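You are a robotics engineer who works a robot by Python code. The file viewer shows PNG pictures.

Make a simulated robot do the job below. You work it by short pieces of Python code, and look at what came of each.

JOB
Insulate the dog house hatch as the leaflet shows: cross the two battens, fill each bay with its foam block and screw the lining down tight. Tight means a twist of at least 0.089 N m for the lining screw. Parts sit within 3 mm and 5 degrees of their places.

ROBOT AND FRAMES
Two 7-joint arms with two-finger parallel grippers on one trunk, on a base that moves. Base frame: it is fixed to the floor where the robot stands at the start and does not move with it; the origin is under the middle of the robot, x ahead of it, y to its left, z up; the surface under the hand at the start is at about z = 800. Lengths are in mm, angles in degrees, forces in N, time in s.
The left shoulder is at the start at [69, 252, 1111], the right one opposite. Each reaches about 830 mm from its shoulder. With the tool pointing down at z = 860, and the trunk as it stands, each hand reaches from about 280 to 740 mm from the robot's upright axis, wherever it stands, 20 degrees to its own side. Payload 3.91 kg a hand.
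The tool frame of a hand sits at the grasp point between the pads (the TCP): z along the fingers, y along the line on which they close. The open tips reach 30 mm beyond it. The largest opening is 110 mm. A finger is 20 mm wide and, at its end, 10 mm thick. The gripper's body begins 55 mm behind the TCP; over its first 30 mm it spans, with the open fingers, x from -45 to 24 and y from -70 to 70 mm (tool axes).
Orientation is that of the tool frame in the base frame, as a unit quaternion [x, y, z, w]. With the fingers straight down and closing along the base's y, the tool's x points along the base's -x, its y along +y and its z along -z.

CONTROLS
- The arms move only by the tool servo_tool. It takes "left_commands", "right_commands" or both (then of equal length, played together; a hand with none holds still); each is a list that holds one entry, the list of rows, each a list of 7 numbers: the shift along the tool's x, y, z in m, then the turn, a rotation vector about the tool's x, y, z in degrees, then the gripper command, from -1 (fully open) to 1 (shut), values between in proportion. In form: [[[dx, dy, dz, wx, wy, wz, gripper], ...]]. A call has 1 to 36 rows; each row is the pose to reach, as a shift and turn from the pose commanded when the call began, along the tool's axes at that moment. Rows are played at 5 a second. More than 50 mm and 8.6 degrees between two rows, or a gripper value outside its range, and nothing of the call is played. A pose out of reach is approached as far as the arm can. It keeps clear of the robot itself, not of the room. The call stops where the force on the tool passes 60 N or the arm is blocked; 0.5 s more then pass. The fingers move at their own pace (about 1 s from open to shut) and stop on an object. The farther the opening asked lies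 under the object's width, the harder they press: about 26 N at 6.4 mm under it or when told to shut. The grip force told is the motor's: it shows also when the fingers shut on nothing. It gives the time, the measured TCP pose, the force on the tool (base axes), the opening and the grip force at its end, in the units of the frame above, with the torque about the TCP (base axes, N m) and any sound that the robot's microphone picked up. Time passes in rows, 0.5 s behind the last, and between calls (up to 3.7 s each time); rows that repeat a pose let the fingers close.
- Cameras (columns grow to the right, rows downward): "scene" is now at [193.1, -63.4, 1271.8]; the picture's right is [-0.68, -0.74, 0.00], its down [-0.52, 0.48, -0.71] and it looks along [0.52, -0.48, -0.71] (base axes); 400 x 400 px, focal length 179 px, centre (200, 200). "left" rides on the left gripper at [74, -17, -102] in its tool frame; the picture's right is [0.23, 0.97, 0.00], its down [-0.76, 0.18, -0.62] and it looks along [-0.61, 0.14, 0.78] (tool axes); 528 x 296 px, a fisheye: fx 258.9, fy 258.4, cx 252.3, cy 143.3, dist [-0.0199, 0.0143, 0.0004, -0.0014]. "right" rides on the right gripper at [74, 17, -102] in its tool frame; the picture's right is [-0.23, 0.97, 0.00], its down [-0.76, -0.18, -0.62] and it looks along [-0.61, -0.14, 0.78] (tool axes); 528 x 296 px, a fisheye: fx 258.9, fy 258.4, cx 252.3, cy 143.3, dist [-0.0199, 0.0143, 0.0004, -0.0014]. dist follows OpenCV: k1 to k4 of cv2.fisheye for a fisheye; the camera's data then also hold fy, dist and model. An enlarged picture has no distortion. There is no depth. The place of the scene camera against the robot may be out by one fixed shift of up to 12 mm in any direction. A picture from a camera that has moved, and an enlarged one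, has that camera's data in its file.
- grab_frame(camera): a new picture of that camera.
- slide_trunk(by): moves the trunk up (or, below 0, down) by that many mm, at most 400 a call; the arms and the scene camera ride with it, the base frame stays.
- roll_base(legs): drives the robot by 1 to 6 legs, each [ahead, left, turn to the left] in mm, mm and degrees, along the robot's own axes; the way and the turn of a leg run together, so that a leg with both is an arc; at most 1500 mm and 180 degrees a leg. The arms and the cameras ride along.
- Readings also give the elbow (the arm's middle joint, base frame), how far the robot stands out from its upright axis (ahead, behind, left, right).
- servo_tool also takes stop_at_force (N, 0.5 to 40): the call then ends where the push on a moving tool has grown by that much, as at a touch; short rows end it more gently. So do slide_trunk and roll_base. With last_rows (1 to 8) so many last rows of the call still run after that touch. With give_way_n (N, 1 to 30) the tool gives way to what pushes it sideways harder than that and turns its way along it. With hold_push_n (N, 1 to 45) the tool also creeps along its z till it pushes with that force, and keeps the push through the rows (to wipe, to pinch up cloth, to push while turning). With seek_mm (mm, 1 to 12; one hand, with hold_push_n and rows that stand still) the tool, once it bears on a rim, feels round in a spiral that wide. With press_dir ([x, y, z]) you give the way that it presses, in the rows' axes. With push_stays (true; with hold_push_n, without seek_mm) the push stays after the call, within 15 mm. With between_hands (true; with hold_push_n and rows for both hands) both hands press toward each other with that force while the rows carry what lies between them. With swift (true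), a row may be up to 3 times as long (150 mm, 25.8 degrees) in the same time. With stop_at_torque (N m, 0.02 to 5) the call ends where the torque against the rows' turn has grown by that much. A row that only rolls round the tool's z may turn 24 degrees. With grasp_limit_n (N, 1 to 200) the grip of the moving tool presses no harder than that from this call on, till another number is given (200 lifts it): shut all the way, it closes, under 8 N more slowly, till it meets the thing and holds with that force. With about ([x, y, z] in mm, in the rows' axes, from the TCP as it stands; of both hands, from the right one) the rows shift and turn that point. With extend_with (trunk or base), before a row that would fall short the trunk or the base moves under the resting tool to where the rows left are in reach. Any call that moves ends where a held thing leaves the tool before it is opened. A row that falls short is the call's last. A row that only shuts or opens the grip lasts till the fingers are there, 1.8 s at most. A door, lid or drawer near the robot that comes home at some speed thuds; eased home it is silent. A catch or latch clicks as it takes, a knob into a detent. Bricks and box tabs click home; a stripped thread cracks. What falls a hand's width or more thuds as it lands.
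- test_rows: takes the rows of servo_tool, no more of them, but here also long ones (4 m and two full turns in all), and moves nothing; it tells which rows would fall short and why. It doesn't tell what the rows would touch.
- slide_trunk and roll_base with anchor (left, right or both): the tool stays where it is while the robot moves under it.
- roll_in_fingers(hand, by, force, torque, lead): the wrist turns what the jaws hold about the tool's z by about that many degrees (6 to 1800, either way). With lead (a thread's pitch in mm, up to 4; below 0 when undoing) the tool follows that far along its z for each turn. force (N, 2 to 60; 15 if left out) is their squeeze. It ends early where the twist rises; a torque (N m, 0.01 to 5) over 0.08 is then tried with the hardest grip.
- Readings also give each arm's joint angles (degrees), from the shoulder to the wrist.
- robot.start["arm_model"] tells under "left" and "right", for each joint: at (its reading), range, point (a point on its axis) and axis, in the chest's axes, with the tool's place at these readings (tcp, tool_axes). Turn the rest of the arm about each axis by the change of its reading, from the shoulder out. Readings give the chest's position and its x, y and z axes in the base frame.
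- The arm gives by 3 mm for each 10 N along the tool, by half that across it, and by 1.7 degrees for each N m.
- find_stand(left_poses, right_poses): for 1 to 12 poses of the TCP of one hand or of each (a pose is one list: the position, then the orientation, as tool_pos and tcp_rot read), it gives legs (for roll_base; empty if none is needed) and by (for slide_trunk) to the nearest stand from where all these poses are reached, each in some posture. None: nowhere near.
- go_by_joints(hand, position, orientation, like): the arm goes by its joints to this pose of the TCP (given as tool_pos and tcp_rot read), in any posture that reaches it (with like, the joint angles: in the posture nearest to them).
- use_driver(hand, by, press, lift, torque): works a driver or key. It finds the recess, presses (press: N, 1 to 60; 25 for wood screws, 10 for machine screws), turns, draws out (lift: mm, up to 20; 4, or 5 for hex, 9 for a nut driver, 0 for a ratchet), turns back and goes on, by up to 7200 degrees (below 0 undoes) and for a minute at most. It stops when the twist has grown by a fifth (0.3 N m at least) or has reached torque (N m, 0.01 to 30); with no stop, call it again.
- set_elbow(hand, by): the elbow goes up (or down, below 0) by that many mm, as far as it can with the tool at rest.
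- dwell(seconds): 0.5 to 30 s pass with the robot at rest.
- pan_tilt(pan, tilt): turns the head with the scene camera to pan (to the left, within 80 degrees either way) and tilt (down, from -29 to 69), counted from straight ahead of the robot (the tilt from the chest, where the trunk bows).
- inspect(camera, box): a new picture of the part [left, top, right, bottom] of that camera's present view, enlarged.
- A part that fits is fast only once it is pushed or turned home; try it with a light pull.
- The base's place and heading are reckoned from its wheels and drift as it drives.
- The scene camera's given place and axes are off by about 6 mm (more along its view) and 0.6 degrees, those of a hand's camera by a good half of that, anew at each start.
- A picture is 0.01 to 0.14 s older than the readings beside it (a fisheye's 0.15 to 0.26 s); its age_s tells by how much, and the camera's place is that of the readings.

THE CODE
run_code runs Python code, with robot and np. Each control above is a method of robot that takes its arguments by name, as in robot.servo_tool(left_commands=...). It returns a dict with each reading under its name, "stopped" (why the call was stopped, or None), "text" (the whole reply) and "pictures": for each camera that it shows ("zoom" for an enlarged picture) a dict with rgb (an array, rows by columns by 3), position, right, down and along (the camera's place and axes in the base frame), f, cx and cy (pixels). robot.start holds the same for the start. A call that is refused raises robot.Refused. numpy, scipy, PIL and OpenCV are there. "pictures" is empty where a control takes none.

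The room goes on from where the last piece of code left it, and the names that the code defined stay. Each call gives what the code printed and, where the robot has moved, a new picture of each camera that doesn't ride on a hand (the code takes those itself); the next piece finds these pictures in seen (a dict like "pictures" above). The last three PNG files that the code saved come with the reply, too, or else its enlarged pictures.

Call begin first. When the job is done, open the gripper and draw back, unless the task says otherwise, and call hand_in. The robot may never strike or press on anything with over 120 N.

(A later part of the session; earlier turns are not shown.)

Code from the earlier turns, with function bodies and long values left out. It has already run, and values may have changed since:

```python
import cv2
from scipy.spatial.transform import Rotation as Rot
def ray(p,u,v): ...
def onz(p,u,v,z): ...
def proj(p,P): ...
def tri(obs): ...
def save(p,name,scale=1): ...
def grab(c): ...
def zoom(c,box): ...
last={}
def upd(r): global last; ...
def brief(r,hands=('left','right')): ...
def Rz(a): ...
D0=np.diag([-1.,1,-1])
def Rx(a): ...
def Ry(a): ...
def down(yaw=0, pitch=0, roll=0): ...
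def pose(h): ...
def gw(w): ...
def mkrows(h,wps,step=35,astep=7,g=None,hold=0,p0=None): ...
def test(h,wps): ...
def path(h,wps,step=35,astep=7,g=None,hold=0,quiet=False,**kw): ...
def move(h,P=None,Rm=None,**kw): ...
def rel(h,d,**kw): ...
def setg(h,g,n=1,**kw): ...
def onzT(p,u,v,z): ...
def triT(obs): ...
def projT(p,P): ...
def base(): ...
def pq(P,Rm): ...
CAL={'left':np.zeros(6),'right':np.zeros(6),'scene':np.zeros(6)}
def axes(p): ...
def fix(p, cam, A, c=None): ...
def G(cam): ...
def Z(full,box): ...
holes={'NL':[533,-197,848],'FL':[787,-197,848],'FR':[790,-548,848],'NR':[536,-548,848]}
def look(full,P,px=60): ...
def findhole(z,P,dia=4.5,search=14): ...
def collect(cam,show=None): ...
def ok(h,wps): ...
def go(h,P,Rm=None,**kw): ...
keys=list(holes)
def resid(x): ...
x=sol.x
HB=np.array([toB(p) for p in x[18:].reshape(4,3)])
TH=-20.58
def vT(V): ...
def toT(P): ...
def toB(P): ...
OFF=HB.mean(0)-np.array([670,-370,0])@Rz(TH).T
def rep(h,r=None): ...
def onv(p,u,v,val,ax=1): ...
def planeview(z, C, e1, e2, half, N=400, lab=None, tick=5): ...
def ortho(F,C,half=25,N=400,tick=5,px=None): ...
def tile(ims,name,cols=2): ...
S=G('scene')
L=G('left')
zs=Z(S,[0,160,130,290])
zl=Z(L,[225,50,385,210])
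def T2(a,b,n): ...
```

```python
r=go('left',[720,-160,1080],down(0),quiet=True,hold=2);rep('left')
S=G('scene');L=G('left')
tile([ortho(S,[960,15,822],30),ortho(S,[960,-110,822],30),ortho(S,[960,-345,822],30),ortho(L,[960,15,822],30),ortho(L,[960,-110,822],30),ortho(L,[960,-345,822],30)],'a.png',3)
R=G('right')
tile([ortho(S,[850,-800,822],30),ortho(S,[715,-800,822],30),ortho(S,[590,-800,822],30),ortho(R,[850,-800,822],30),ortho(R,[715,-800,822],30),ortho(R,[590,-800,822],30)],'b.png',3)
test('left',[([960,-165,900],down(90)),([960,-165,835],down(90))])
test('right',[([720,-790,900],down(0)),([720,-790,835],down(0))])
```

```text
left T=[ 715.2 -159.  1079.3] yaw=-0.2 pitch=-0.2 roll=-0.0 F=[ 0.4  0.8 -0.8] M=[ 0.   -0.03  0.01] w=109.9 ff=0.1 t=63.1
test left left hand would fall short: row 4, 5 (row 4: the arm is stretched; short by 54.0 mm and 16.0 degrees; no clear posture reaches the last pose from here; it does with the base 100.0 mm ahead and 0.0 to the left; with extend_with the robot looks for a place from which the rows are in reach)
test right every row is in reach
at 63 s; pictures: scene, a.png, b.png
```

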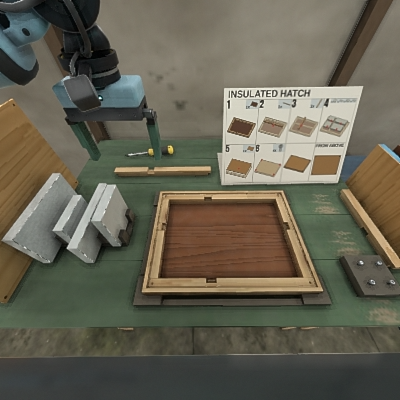

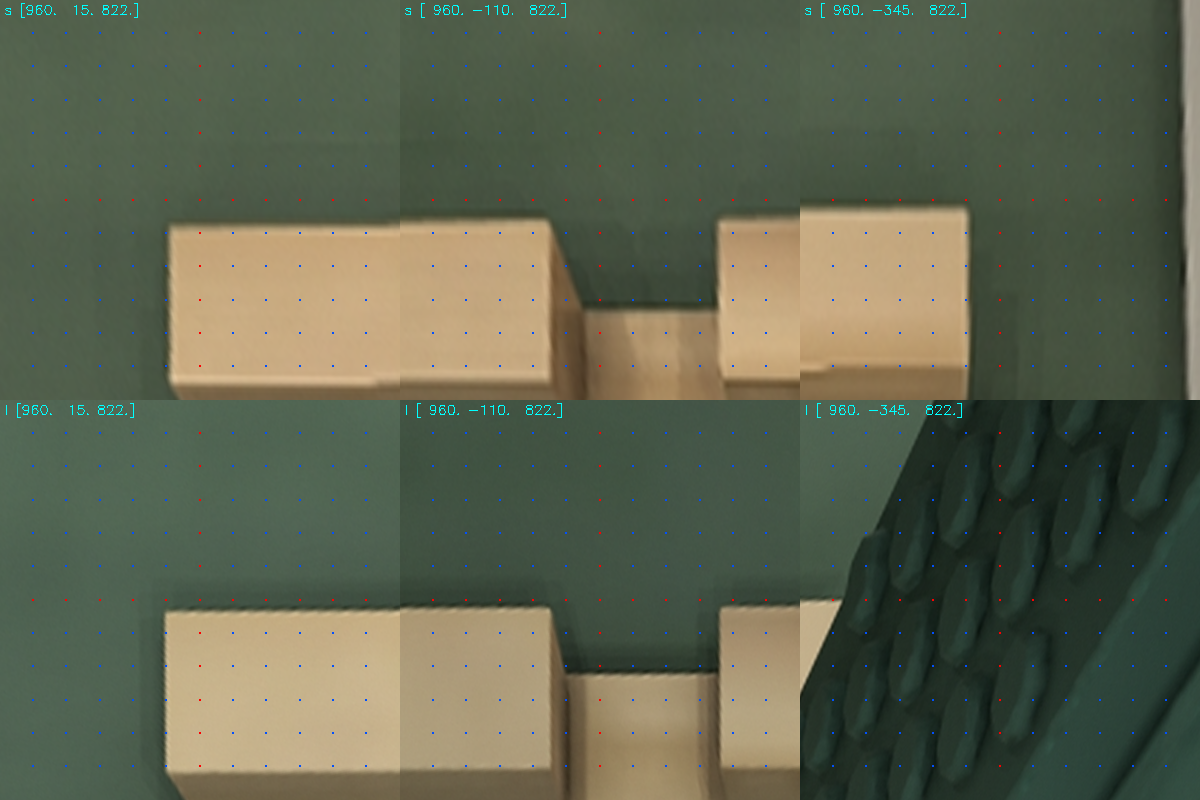

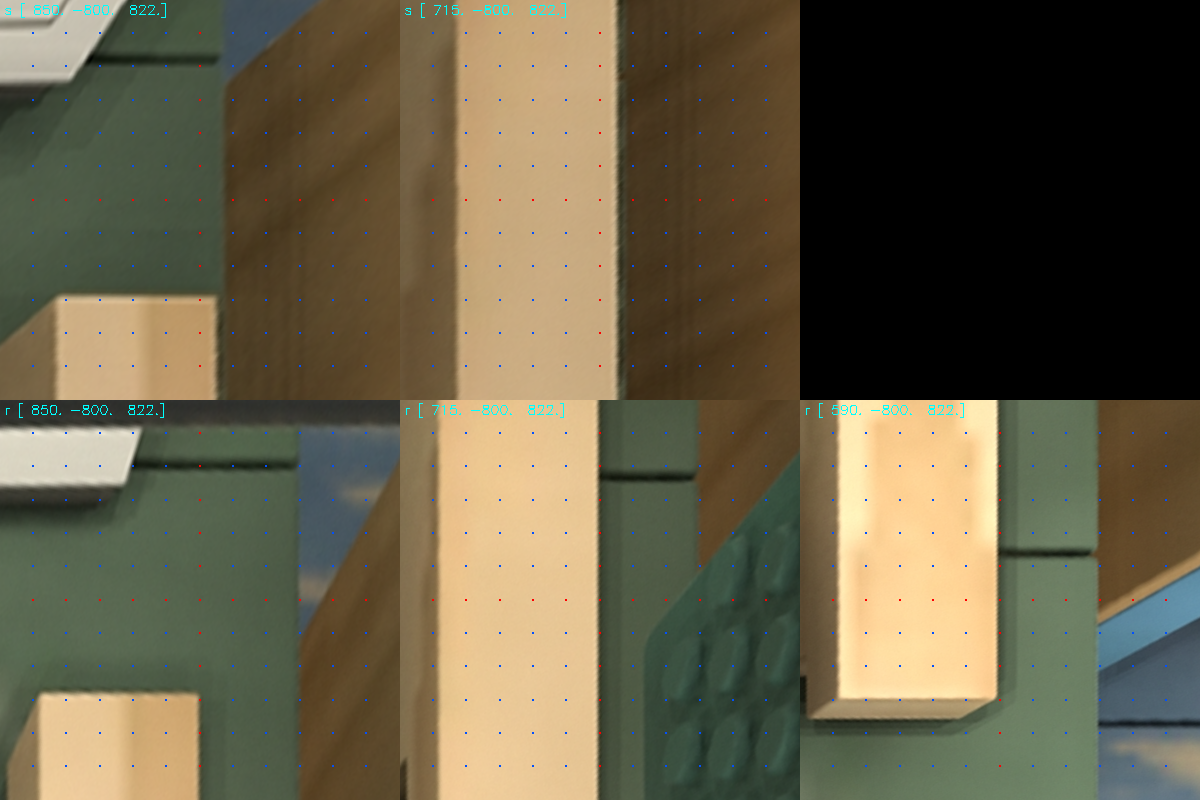

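```python
r=upd(robot.pan_tilt(pan=-40,tilt=45)); S=G('scene');R=G('right')
print(projT(S,[[700,-800,850]]),projT(R,[[700,-800,850]]))
zs=look(S,[700,-820,860],170); zr=look(R,[680,-800,870],200)
save(zs,'a.png',2.5);save(zr,'b.png',2)
```

```text
[[241.95 182.94]] [[175.85 137.71]]
at 65 s; pictures: scene, a.png, b.png
```

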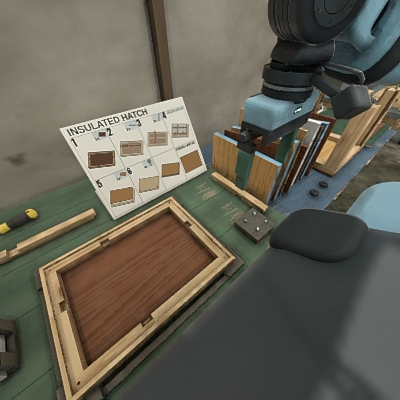

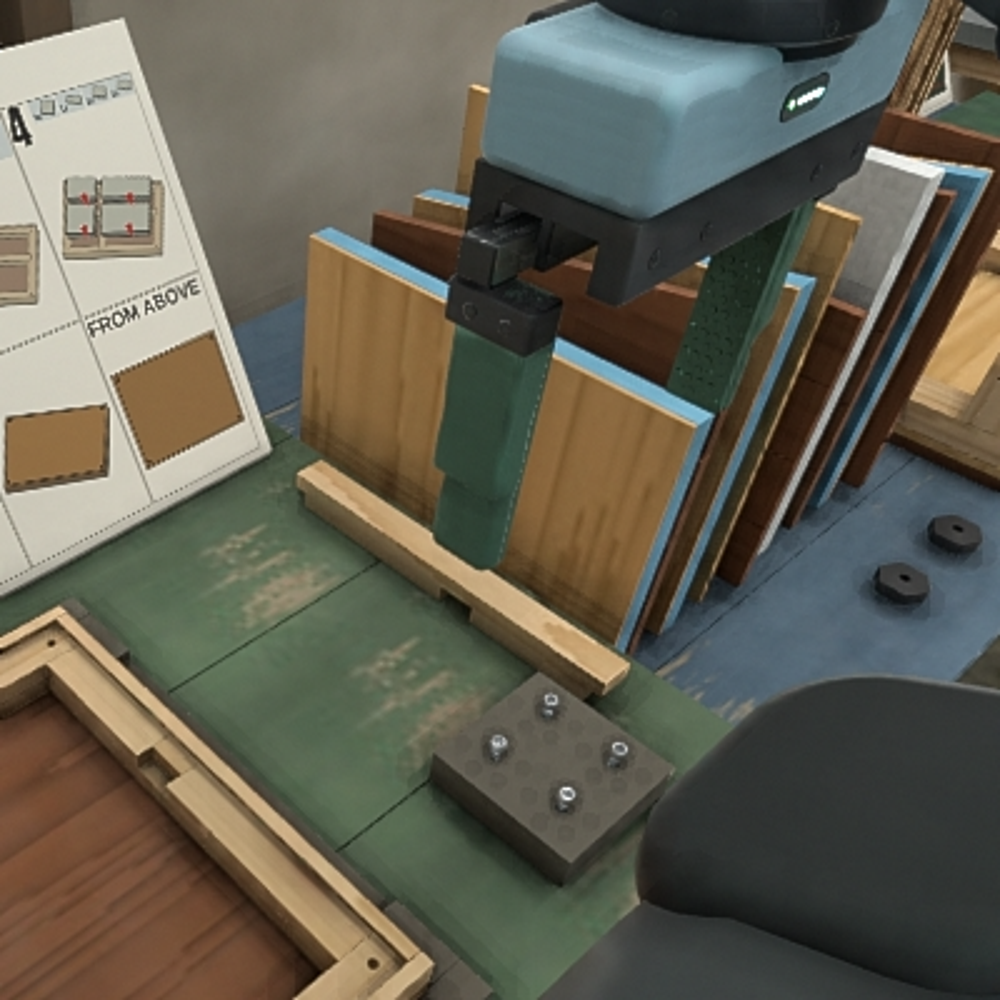

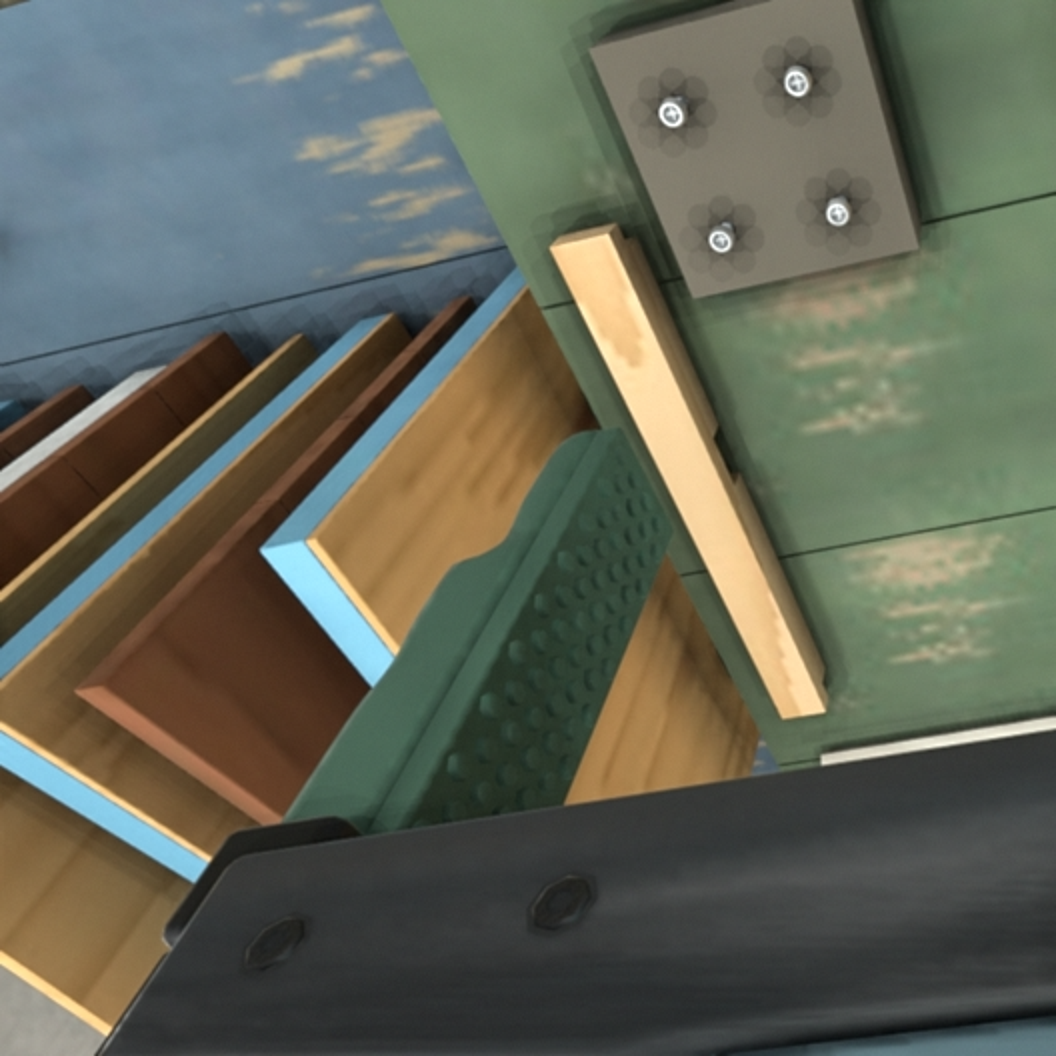

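```python
zl=zr
T2((697,427),(308,540),'board top near left');T2((714,415),(261,551),'board top near right')
T2((631,663),(551,246),'SB near right top');T2((606,678),(614,225),'SB near left top');T2((297,474),(827,713),'SB far left');T2((323,459),(780,718),'SB far right')
for a,b in [((498,742),(837,211)),((550,701),(721,238)),((566,793),(797,81)),((619,750),(672,113))]: T2(a,b,'screw')
print('board far top',onv(zs,311/2.5,236/2.5,-850),onv(zs,302/2.5,445/2.5,-850), onv(zs,617/2.5,645/2.5,-850))
print('notch',onv(zs,441/2.5,600/2.5,-777),onv(zs,471/2.5,622/2.5,-777),onv(zr,714/2,435/2,-776.5),onv(zr,734/2,474/2,-776.5))
P,Rm=pose('right')
def intool(h,X): 
    P,Rm=pose(h); return Rm.T@(np.array(X)-P)
def ontool(p,u,v,h,ax,val):
    P,Rm=pose(h);o,d=ray(p,u,v);o=Rm.T@(toT(o)-P);d=Rm.T@vT(d);return o+d*(val-o[ax])/d[ax]
for n,(u,v) in dict(blk_corner=(622,306),blk_corner_top=(632,220),fingerbase=(528,356),rail=(492,288),blue=(660,110)).items(): print(n,ontool(zs,u/2.5,v/2.5,'right',0,20),ontool(zs,u/2.5,v/2.5,'right',0,10))
```

```text
board top near left [ 612.  -856.5  943.4] [1.43, 1.43]
board top near right [ 612.4 -873.5  943.3] [1.31, 1.31]
SB near right top [ 574.7 -794.5  830. ] [1.54, 1.54]
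SB near left top [ 571.1 -763.5  841.4] [3.19, 3.19]
SB far left [ 835.  -774.2  824.4] [0.14, 0.14]
SB far right [ 835.3 -800.2  823.6] [1.06, 1.06]
screw [ 583.6 -686.8  837.2] [1.92, 1.92]
screw [ 583.6 -730.2  837.3] [1.85, 1.85]
screw [ 539.6 -686.   839.5] [2.0, 2.0]
screw [ 539.6 -730.1  838.1] [1.42, 1.42]
board far top [ 910.15 -850.    946.8 ] [ 908.33 -850.    773.39] [ 610.02 -850.    779.74]
notch [ 699.46 -777.    800.26] [ 674.04 -777.    799.58] [ 673.98 -776.5   806.08] [ 696.8  -776.5   803.27]
blk_corner [ 20.    55.49 -57.26] [ 10.    36.35 -46.18]
blk_corner_top [ 20.    61.49 -78.86] [ 10.    42.91 -69.79]
fingerbase [ 20.    88.92 -57.92] [ 10.    72.88 -46.9 ]
rail [ 20.   106.2  -79.29] [ 10.    91.77 -70.26]
blue [  20.     62.32 -100.76] [ 10.    43.82 -93.71]
at 65 s; pictures: none, as the robot has not moved
```

```python
HOLE={'NL':np.array([539.45,-189.3,831.1]),'FL':np.array([800.55,-189.3,831.1]),'FR':np.array([800.55,-550.7,831.1]),'NR':np.array([539.45,-550.7,831.1])}
def seeholes(F,H=None,search=14,dia=5.2):
    H=HOLE if H is None else H; out=[]
    for k,P in H.items():
        z=look(F,P,60)
        if z is None: continue
        b=findhole(z,P,dia,search)
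        if b is not None: out.append((k,z,b[1]))
    return out
def reloc(cams=('scene',),H=None,apply=True,search=14):
    global OFF,TH
    H=HOLE if H is None else H
    A=[];B=[]
    for c in cams:
        F=G(c)
        for k,z,uv in seeholes(F,H,search):
            A.append(H[k][:2]);B.append(onzT(z,*uv,H[k][2])[:2]); print(c,k,(B[-1]-A[-1]).round(2),end='; ')
    A=np.array(A);B=np.array(B)
    if len(A)<2: print('too few');return
    a=A-A.mean(0);b=B-B.mean(0)
    th=np.degrees(np.arctan2((a[:,0]*b[:,1]-a[:,1]*b[:,0]).sum(),(a*b).sum()))
    print('dth',round(th,3),'shift',(B.mean(0)-A.mean(0)).round(2))
    if apply:
        cb=toB([*B.mean(0),0]); TH+=th; OFF=cb-np.array([*A.mean(0),0])@Rz(TH).T
def base():
    x,y,hd=last['robot x, y, heading']; return toT([x,y,0])[:2].round(1),round(hd-TH,2)
r=upd(robot.pan_tilt(pan=0,tilt=50)); reloc(apply=False); print(base())
r=upd(robot.roll_base(legs=[[120,0,0]]));print(r['stopped'],base(),r['stands out']);rep('left',r);rep('right')
r=upd(robot.pan_tilt(pan=0,tilt=55))
reloc()
test('left',[([946,-160,930],down(90)),([946,-160,835],down(90))])
save(G('scene'),'a.png',2)
```

```text
scene NL [-0.21 -0.18]; scene FL [-0.34 -0.23]; scene FR [0.12 0.13]; scene NR [-0.01 -0.08]; dth 0.04 shift [-0.11 -0.09]
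(array([ 215.8, -301. ]), 0.38)
None (array([ 340.5, -297.7]), 0.18) [548.0, 299.0, 472.0, 633.0]
left T=[ 839.2 -158.4 1080.5] yaw=-0.2 pitch=-0.1 roll=-0.1 F=[ 0.2  0.3 -0.2] M=[-0.02  0.    0.06] w=109.9 ff=0.0 t=67.9
right T=[ 662.9 -621.  1100.8] yaw=0.3 pitch=0.1 roll=-0.1 F=[ 0.7 -0.2  0. ] M=[ 0.02 -0.02 -0.03] w=110.0 ff=0.1 t=67.9
scene FL [ 1.02 -0.45]; scene FR [ 1.35 -0.32]; dth 0.053 shift [ 1.18 -0.38]
test left every row is in reach
at 69 s; pictures: scene, a.png
```

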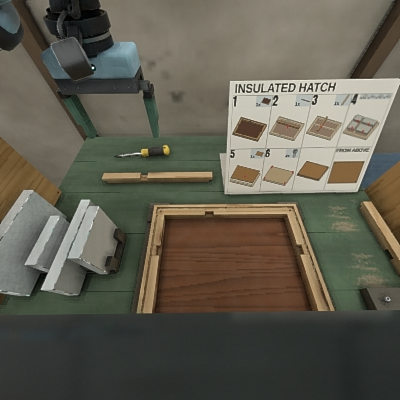

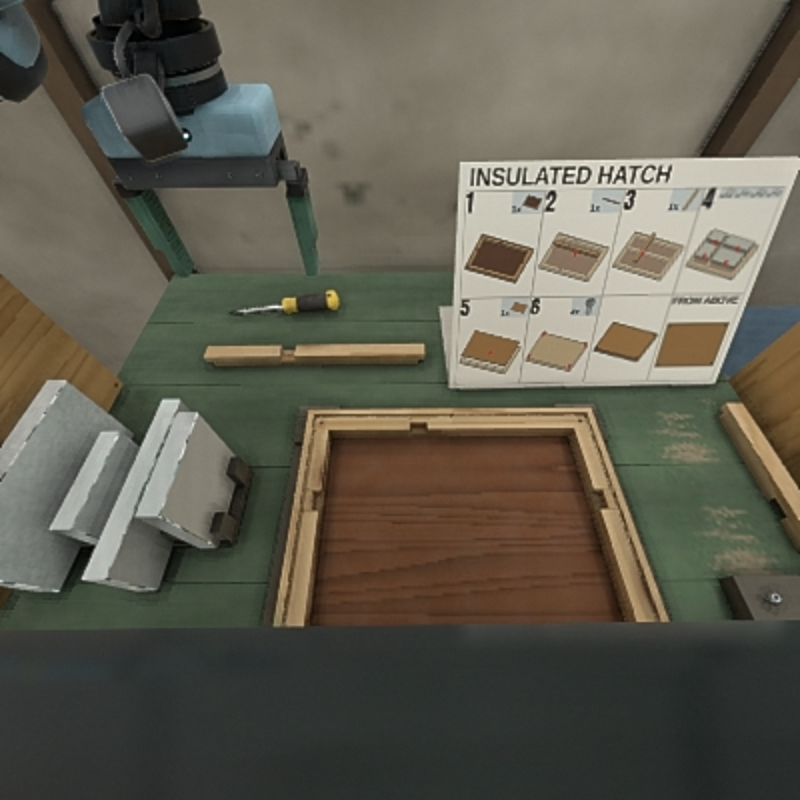

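```python
def elb(h): print(h,'elbow',toT(last[h+'_elbow']).round(0),'joints',last[h+'_joint angles'],'chest',toT(last['chest position']).round(0))
elb('left')
r=go('left',[930,-160,1020],down(90.3),g=gw(56));elb('left')
r=go('left',[946,-160,920],down(90.3),hold=2);elb('left')
L=G('left');S=G('scene');save(L,'L.png',2)
tile([ortho(S,[946,19,822],30),ortho(S,[946,-115,822],30),ortho(S,[946,-340,822],30),ortho(L,[946,19,822],30),ortho(L,[946,-115,822],30),ortho(L,[946,-170,822],30)],'a.png',3)
```

```text
left elbow [ 691.  103. 1199.] joints [134.9, 32.3, -84.5, 96.5, -74.5, 102.2, -113.9] chest [ 391. -301. 1121.]
left T=[ 930.5 -160.4 1019.9] yaw=90.3 pitch=-0.0 roll=0.2 F=[-0.1 -0.6  0.4] M=[-0.    0.01 -0.03] w=56.2 ff=0.2 t=71.9
  * left joints allow a turn about the tool's z of: [130.0, -210.0]
left elbow [ 716.   58. 1181.] joints [131.2, 24.0, -93.2, 75.5, -79.4, 94.8, -38.3] chest [ 392. -301. 1123.]
left T=[ 947.9 -157.7  920.8] yaw=90.1 pitch=0.1 roll=-0.2 F=[-0.1 -0.3 -0.5] M=[-0.01 -0.01  0.03] w=56.2 ff=0.0 t=73.0
  * left joints allow a turn about the tool's z of: [130.0, -210.0]
left elbow [ 722.   57. 1131.] joints [122.7, 23.1, -97.6, 73.0, -84.9, 85.3, -40.7] chest [ 391. -301. 1124.]
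at 73 s; pictures: scene, L.png, a.png
```

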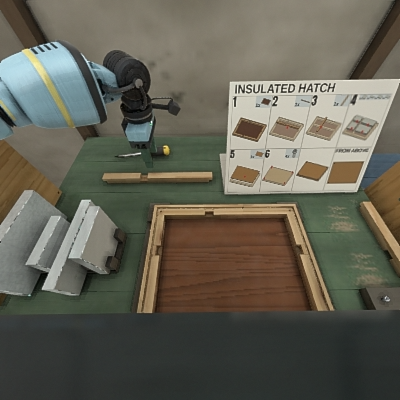

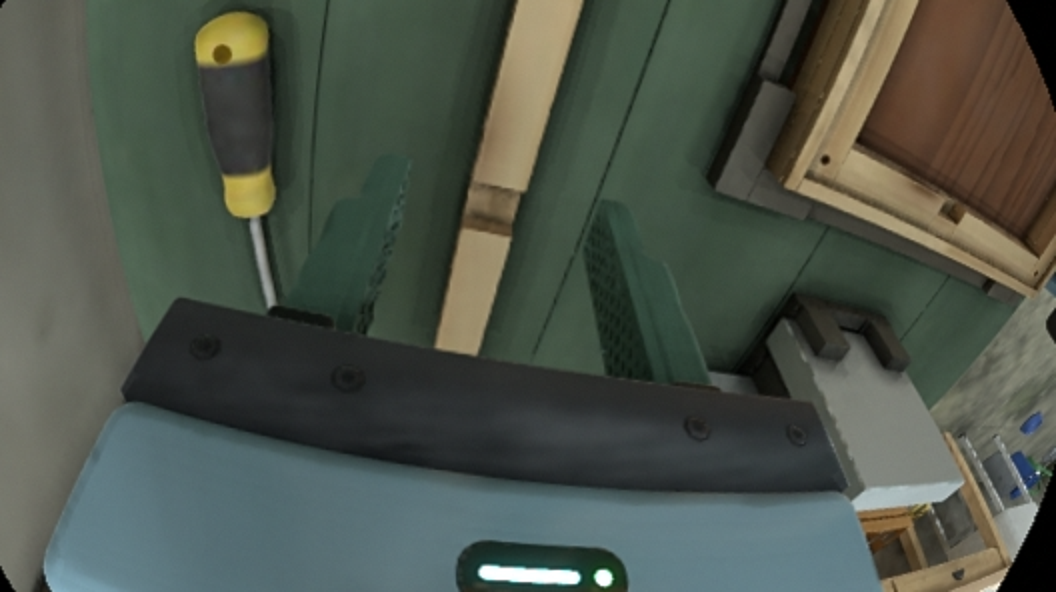

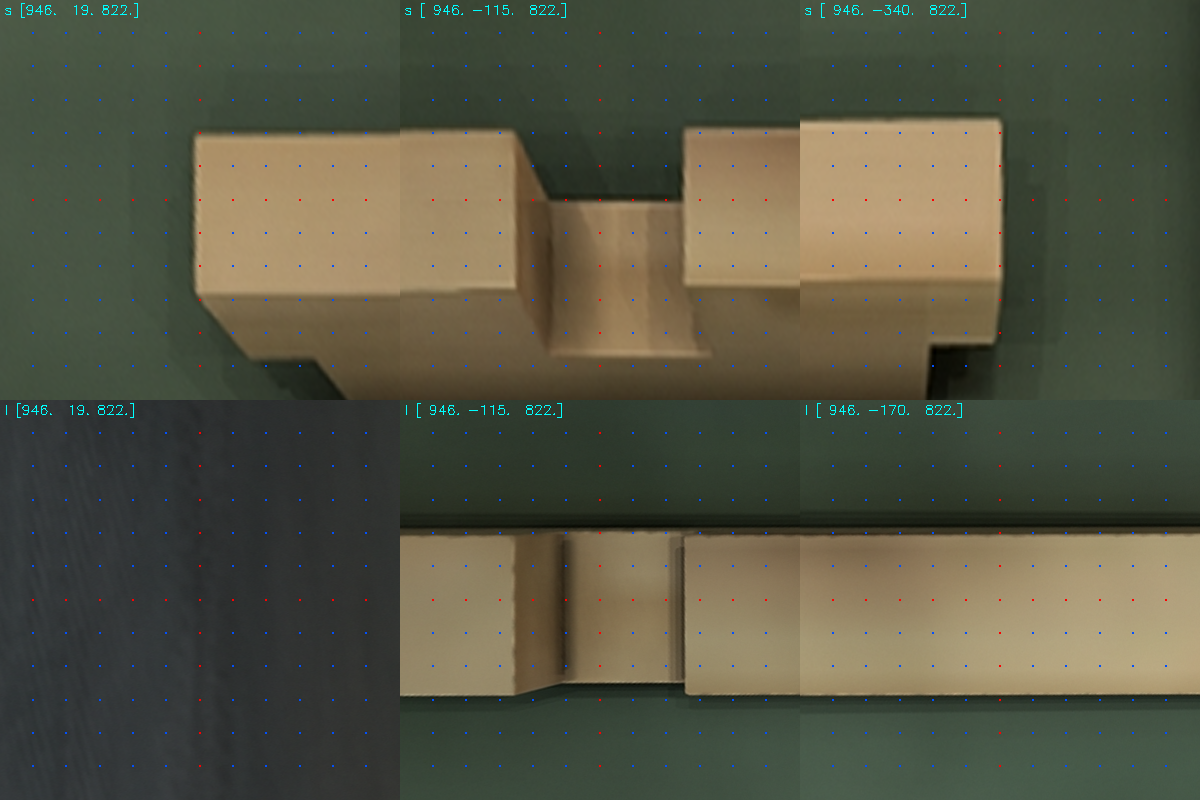

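```python
r=upd(robot.roll_base(legs=[[0,-50,0]]));print(r['stopped'],base());reloc()
r=go('left',[944.5,-160,880],down(90.3),hold=1);elb('left')
r=go('left',[944.5,-160,836],down(90.3),hold=1,step=15,stop_at_force=8);elb('left')
L=G('left');save(L,'L.png',2)
```

```text
None (array([ 340.9, -351.2]), np.float64(0.13))
scene FL [0.07 0.03]; scene FR [0.21 0.19]; dth 0.022 shift [0.14 0.11]
left T=[ 944.9 -160.4  880.6] yaw=90.1 pitch=0.1 roll=-0.2 F=[-0.1  0.1  0.2] M=[ 0.02 -0.02 -0.01] w=56.2 ff=0.0 t=75.4
  * left joints allow a turn about the tool's z of: [120.0, -210.0]
left elbow [ 714.   36. 1115.] joints [119.4, 29.4, -98.9, 76.1, -87.6, 81.7, -43.6] chest [ 392. -351. 1123.]
left T=[ 944.1 -159.2  835.5] yaw=90.2 pitch=0.2 roll=0.3 F=[ 0.1 -0.2 -0.5] M=[ 0.03 -0.01  0.  ] w=56.2 ff=0.1 t=77.6
  * left joints allow a turn about the tool's z of: [120.0, -210.0]
left elbow [ 715.   34. 1091.] joints [115.1, 28.4, -100.0, 74.1, -89.7, 78.2, -44.2] chest [ 392. -351. 1123.]
at 78 s; pictures: scene, L.png
```

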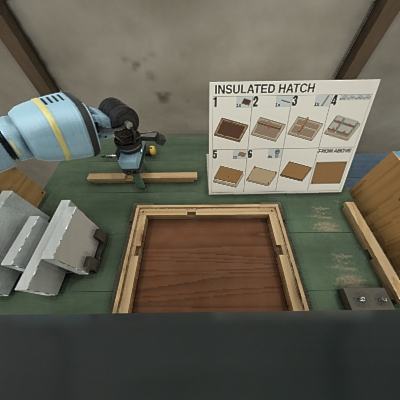

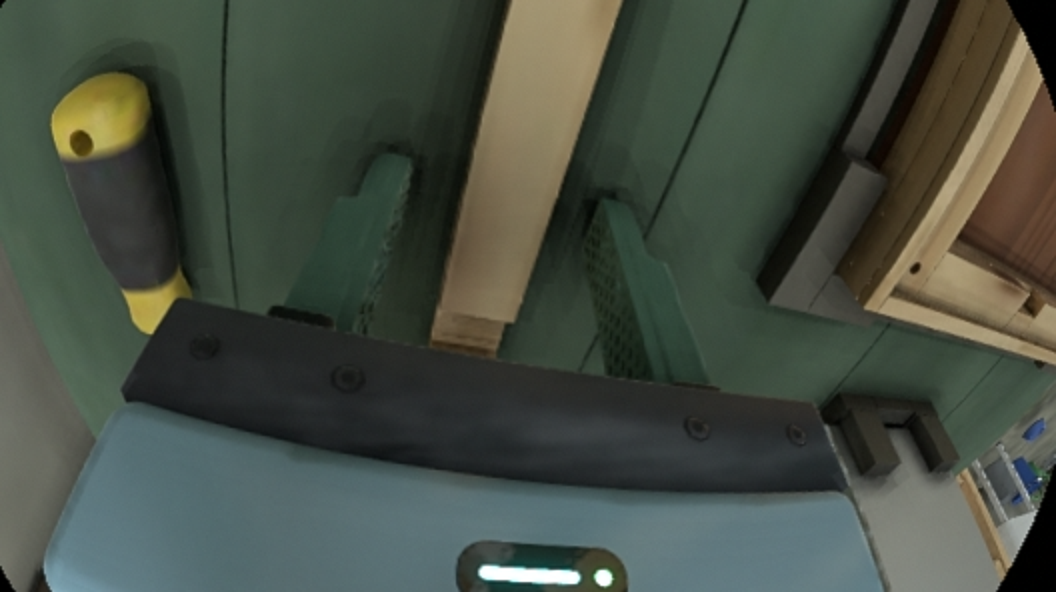

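```python
r=rel('left',[0,0,-10],step=1.0,stop_at_force=3)
ztouch=pose('left')[0][2]
r=rel('left',[0,0,4],hold=1)
r=setg('left',1.0,n=2)
```

```text
left T=[ 942.8 -159.8  829.6] yaw=90.2 pitch=0.0 roll=0.3 F=[0.4 0.7 0.7] M=[ 0.01 -0.04 -0.01] w=56.2 ff=0.0 t=79.8 STOP=stopped in row 8 (left hand): the force on the tool changed by as much as was asked; the commanded pose now lies on the row's line, as far along as the tool got
  * left joints allow a turn about the tool's z of: [120.0, -210.0] | stopped in row 8 (left hand): the force on the tool changed by as much as was asked; the commanded pose now lies on the row's line, as far along as the tool got
left T=[ 943.7 -159.9  833.5] yaw=90.2 pitch=0.1 roll=0.3 F=[-0.7 -0.1  0.4] M=[-0.02 -0.01 -0.01] w=56.2 ff=0.1 t=80.4
  * left joints allow a turn about the tool's z of: [120.0, -210.0]
left T=[ 943.8 -159.9  833.5] yaw=90.2 pitch=0.2 roll=0.3 F=[-0.3  0.1 -0.3] M=[-0.04 -0.   -0.02] w=23.1 ff=26.2 t=81.4
  * left joints allow a turn about the tool's z of: [120.0, -210.0]
at 81 s; pictures: scene
```

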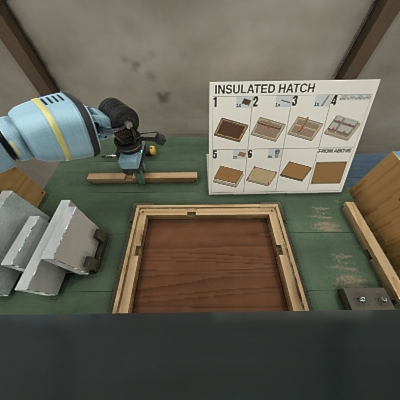

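```python
r=rel('left',[0,0,30],step=10,hold=1)
r=go('left',[930,-160,1010],down(90.3));elb('left')
r=upd(robot.roll_base(legs=[[-140,0,0]]));print(r['stopped'],base());rep('left')
r=upd(robot.pan_tilt(pan=0,tilt=50));reloc()
r=go('left',[700,-370,1000],down(90));elb('left')
r=go('left',[690,-370,875],down(90),hold=2);elb('left')
S=G('scene');save(S,'a.png',2);L=G('left');save(L,'L.png',2)
```

```text
left T=[ 944.7 -158.   863.4] yaw=90.2 pitch=0.1 roll=0.3 F=[-0.2  0.6 -1.2] M=[ 0.02 -0.02 -0.01] w=23.1 ff=26.3 t=82.4
  * left joints allow a turn about the tool's z of: [120.0, -210.0]
left T=[ 930.9 -160.2 1008.6] yaw=90.1 pitch=-0.3 roll=0.1 F=[-0.7 -0.3 -1.8] M=[-0.02 -0.01 -0.01] w=23.1 ff=25.6 t=84.0
  * left joints allow a turn about the tool's z of: [130.0, -230.0]
left elbow [ 704.   46. 1168.] joints [129.1, 31.0, -92.2, 78.4, -81.4, 94.8, -42.3] chest [ 391. -351. 1124.]
None (array([ 199.7, -349.1]), np.float64(0.41))
left T=[ 790.7 -158.3 1009.1] yaw=90.3 pitch=-0.4 roll=0.0 F=[ 0.6  0.5 -1.4] M=[ 0.01 -0.04  0.  ] w=23.1 ff=26.1 t=85.9
scene NL [-1.39 -0.58]; scene FL [-1.44 -1.23]; scene FR [-1.72 -0.77]; scene NR [-1.85 -0.44]; dth -0.076 shift [-1.6  -0.75]
left T=[ 703.2 -374.4 1002.3] yaw=90.1 pitch=-0.0 roll=-0.3 F=[ 0.5  0.8 -1.4] M=[-0.    0.01 -0.03] w=23.1 ff=25.8 t=88.8
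  * left joints allow a turn about the tool's z of: [150.0, -190.0]
left elbow [ 593.  -86. 1175.] joints [128.7, 7.5, -90.1, 82.7, -80.4, 92.5, -15.0] chest [ 251. -353. 1124.]
left T=[ 684.6 -366.6  874.5] yaw=90.1 pitch=-0.0 roll=-0.3 F=[ 0.2  0.2 -0.8] M=[-0.01 -0.    0.02] w=23.1 ff=25.9 t=90.1
  * left joints allow a turn about the tool's z of: [160.0, -180.0]
left elbow [ 600.  -70. 1113.] joints [119.3, 9.4, -98.7, 89.6, -89.7, 81.3, -10.3] chest [ 251. -352. 1122.]
at 90 s; pictures: scene, a.png, L.png
```

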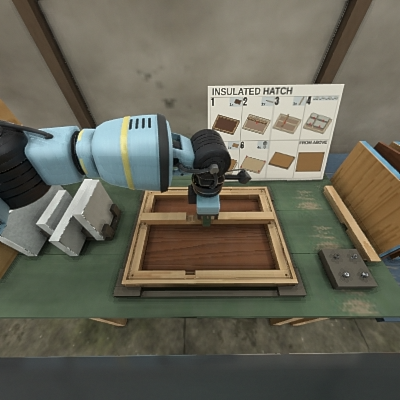

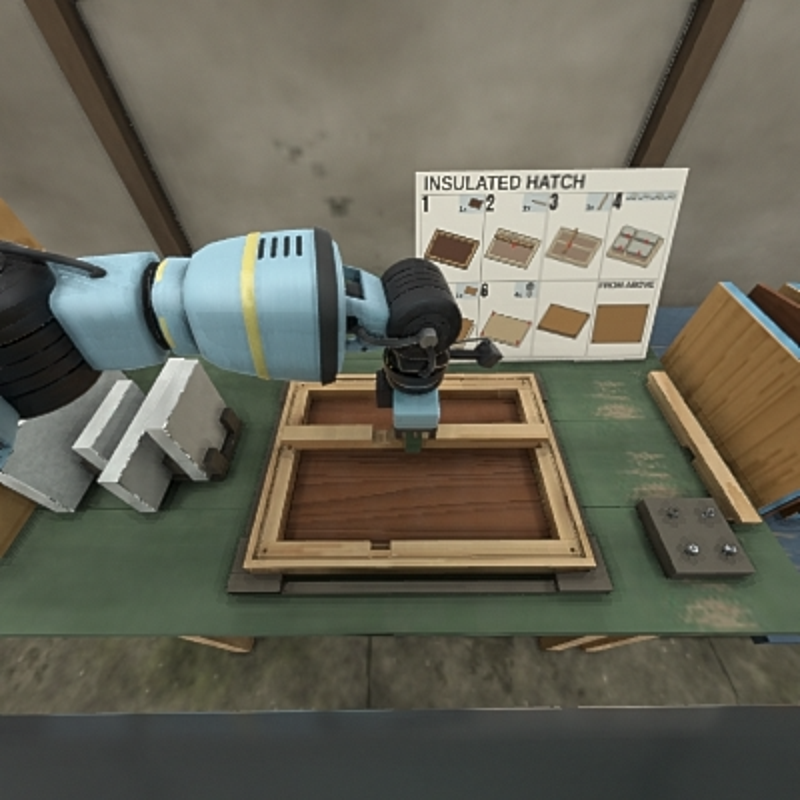

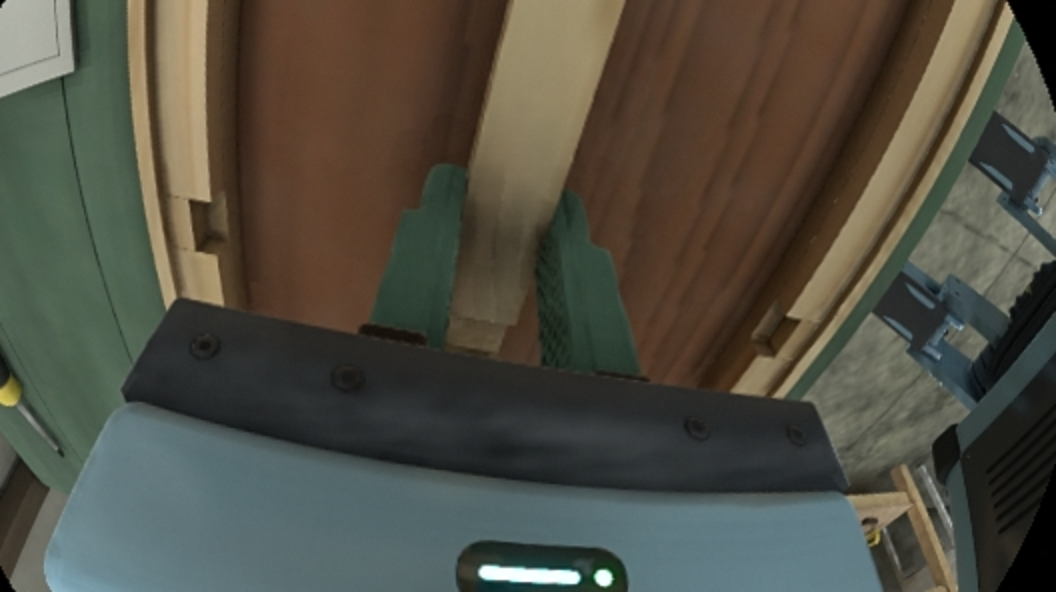

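```python
upd(robot.dwell(seconds=0.5));rep('left')
r=move('left',[690,-370,869],down(90),hold=2)
reloc();S=G('scene');R=G('right')
zt=pose('left')[0][2]-11.7
tile([ortho(S,[690,-195,zt],20),ortho(S,[690,-325,zt],20),ortho(S,[690,-545,zt],20),ortho(S,[690,-195,831],20),ortho(R,[690,-545,831],20),ortho(R,[690,-545,zt],20)],'a.png',3)
```

```text
left T=[ 684.8 -366.5  874.8] yaw=90.1 pitch=-0.1 roll=-0.1 F=[ 0.  -0.6 -0.8] M=[ 0.02  0.02 -0.01] w=23.1 ff=26.1 t=90.6
left T=[ 691.3 -370.3  868.8] yaw=90.0 pitch=0.3 roll=0.2 F=[ 0.3  0.6 -0.2] M=[-0.01 -0.01  0.01] w=23.1 ff=25.9 t=91.4
  * left joints allow a turn about the tool's z of: [160.0, -180.0]
scene NL [0.07 0.16]; scene FL [-0.2  -0.14]; scene FR [0.21 0.23]; scene NR [0.02 0.33]; dth 0.004 shift [0.02 0.14]
at 91 s; pictures: scene, a.png
```

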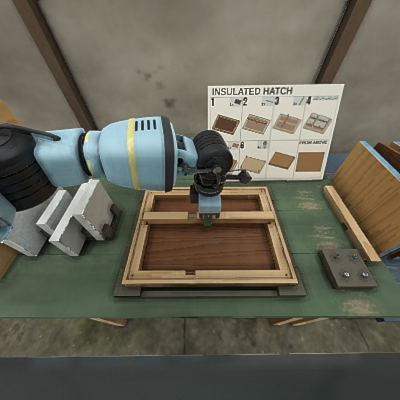

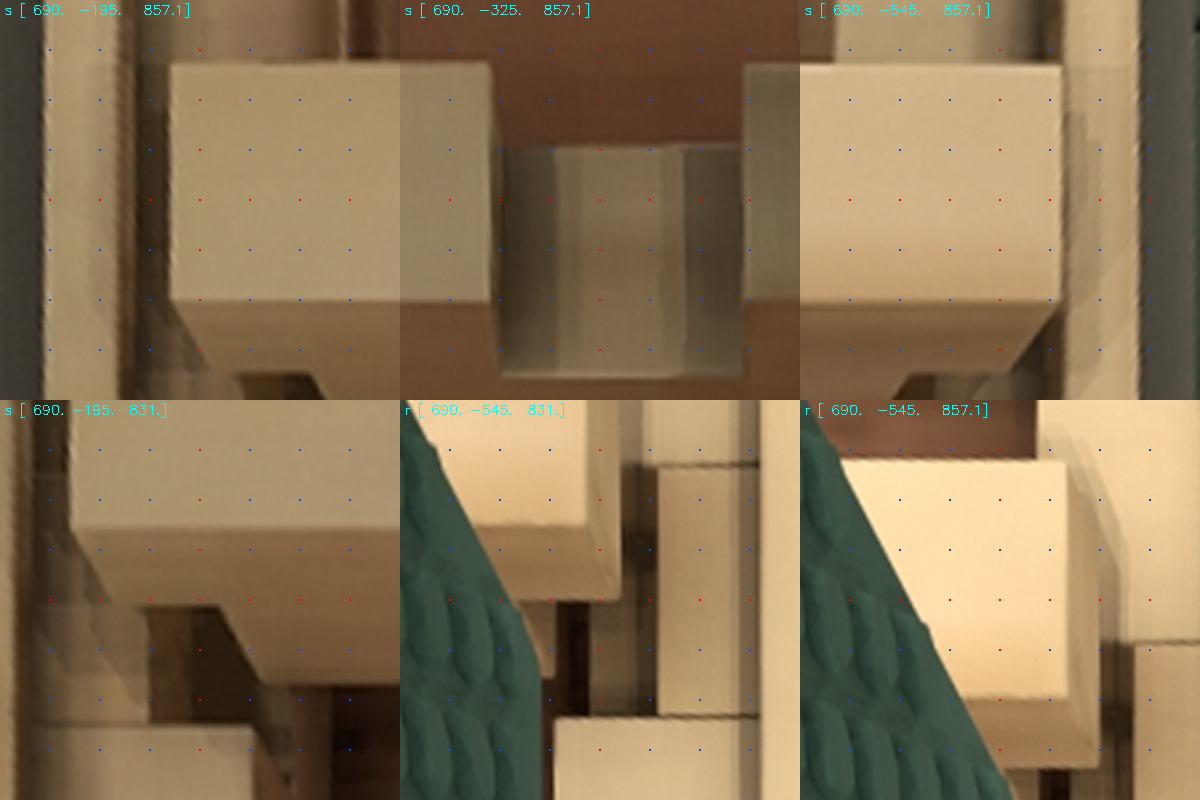

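```python
r=rel('left',[-1.6,1.6,0],hold=2)
r=rel('left',[0,0,-13],step=2,stop_at_force=4,hold=1)
reloc();S=G('scene');R=G('right')
zt=pose('left')[0][2]-11.7
tile([ortho(S,[690,-195,zt],20),ortho(S,[690,-325,zt],20),ortho(S,[690,-545,zt],20),ortho(S,[690,-195,831],20),ortho(S,[690,-545,831],20),ortho(R,[690,-545,831],20)],'a.png',3)
```

```text
left T=[ 690.1 -368.6  868. ] yaw=89.8 pitch=0.3 roll=0.2 F=[ 0.4  0.1 -0.8] M=[-0.    0.01  0.02] w=23.1 ff=26.0 t=92.1
  * left joints allow a turn about the tool's z of: [160.0, -180.0]
left T=[ 691.7 -368.5  853.6] yaw=90.0 pitch=0.5 roll=0.3 F=[ 0.6  0.7 -0.4] M=[-0.01  0.02  0.01] w=23.1 ff=25.6 t=93.9
  * left joints allow a turn about the tool's z of: [160.0, -180.0]
scene NL [ 0.13 -0.16]; scene FR [ 0.21 -0.08]; scene NR [0.01 0.06]; dth -0.004 shift [ 0.12 -0.06]
at 94 s; pictures: scene, a.png
```

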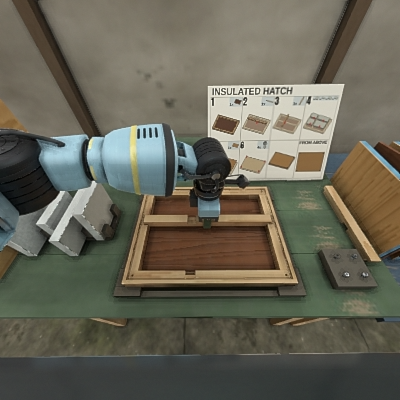

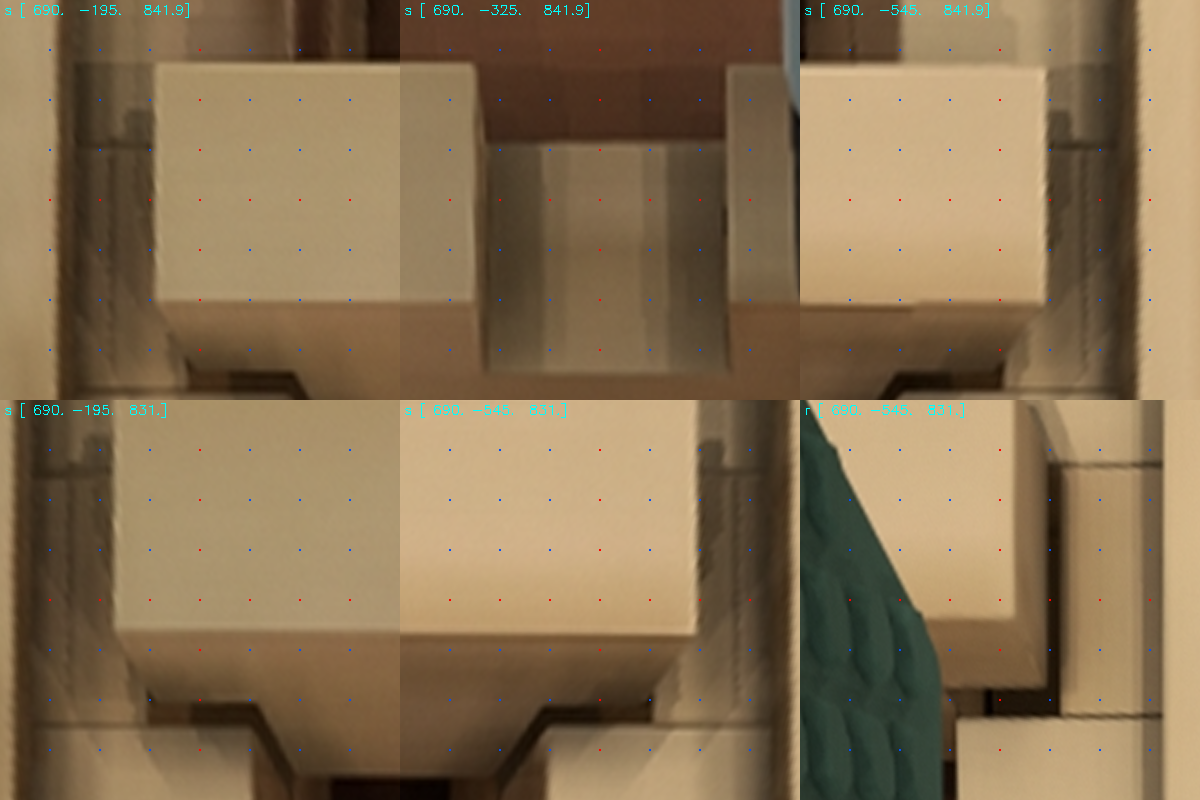

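```python
r=rel('left',[-1.8,0,0.3],hold=2)
S=G('scene');R=G('right')
zt=pose('left')[0][2]-11.7
tile([ortho(S,[690,-195,zt],20),ortho(S,[690,-325,zt],20),ortho(S,[690,-545,zt],20),ortho(S,[690,-195,831],20),ortho(S,[690,-545,831],20),ortho(R,[690,-545,831],20)],'a.png',3)
```

```text
left T=[ 689.6 -368.3  852.4] yaw=90.0 pitch=0.3 roll=0.2 F=[ 0.2 -1.  -1.1] M=[-0.03 -0.   -0.02] w=23.1 ff=25.9 t=94.6
  * left joints allow a turn about the tool's z of: [160.0, -180.0]
at 95 s; pictures: scene, a.png
```

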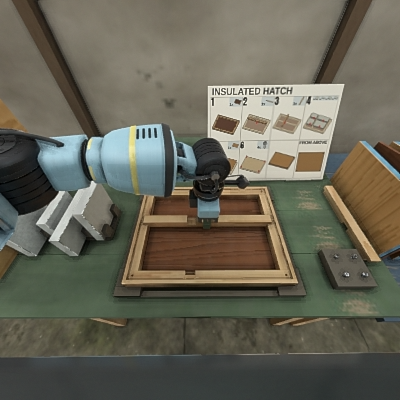

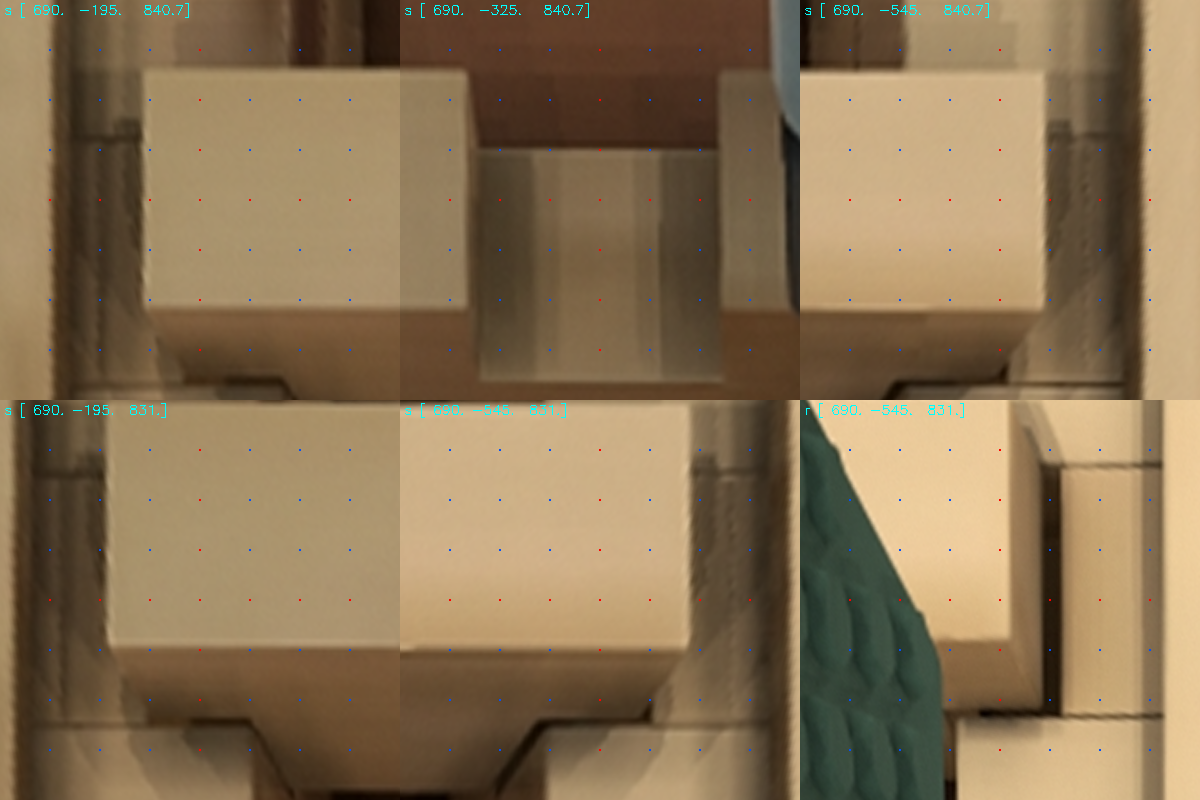

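```python
P=pose('left')[0]
r=path('left',[(P+[0,-0.6,0.3],None),(P+[0,-0.6,-14],None)],step=1.2,stop_at_force=5)
S=G('scene');R=G('right')
tile([ortho(S,[690,-195,831],20),ortho(S,[690,-545,831],20),ortho(R,[690,-545,831],20)],'a.png',3)
```

```text
left T=[ 689.  -368.9  846.7] yaw=90.1 pitch=1.0 roll=0.2 F=[0.4 0.7 1.1] M=[ 0.   -0.04 -0.02] w=23.1 ff=25.5 t=97.2 STOP=stopped in row 10 (left hand): the force on the tool changed by as much as was asked; the commanded pose now lies on the row's line, as far along as the tool got
  * left joints allow a turn about the tool's z of: [160.0, -180.0] | stopped in row 10 (left hand): the force on the tool changed by as much as was asked; the commanded pose now lies on the row's line, as far along as the tool got
at 97 s; pictures: scene, a.png
```

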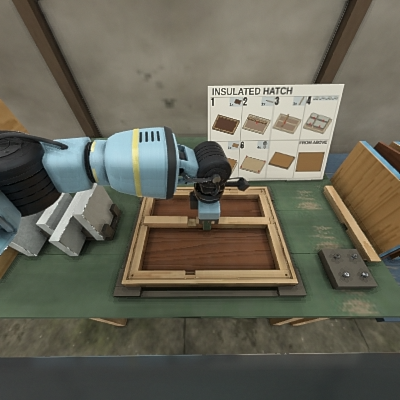

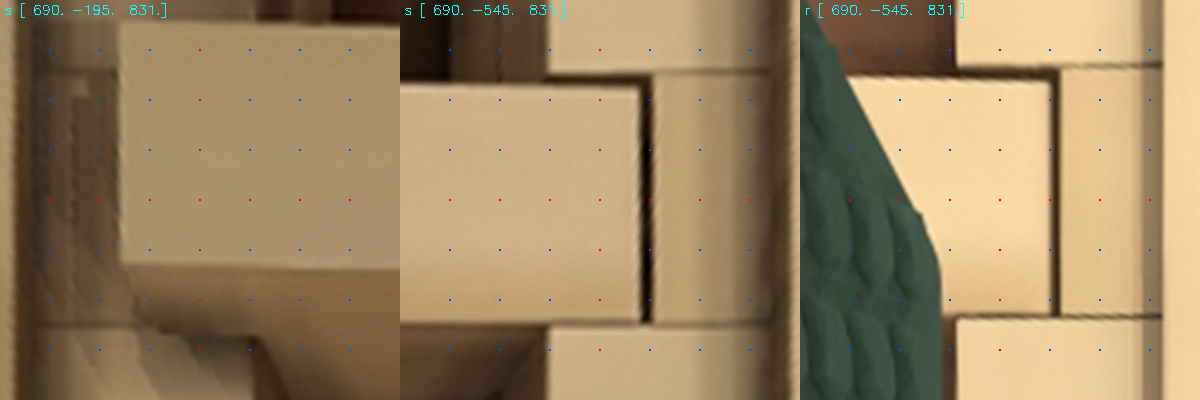

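```python
r=rel('left',[1.2,-0.8,0.5],hold=2)
S=G('scene');i1=ortho(S,[690,-195,831],20)
r=rel('left',[0,0,-6],step=0.8,stop_at_force=5)
S=G('scene');R=G('right')
tile([i1,ortho(S,[690,-195,831],20),ortho(S,[690,-545,831],20)],'a.png',3)
```

```text
left T=[ 689.5 -368.5  847.5] yaw=90.0 pitch=0.4 roll=0.3 F=[ 1.4  1.2 -0.9] M=[0.02 0.01 0.  ] w=23.1 ff=26.2 t=97.9
  * left joints allow a turn about the tool's z of: [160.0, -180.0]
left T=[ 690.  -368.5  841. ] yaw=90.1 pitch=-0.1 roll=0.1 F=[1.1 1.9 1.4] M=[-0.25 -0.04  0.03] w=23.1 ff=25.8 t=99.9
  * left joints allow a turn about the tool's z of: [160.0, -180.0]
at 100 s; pictures: scene, a.png
```

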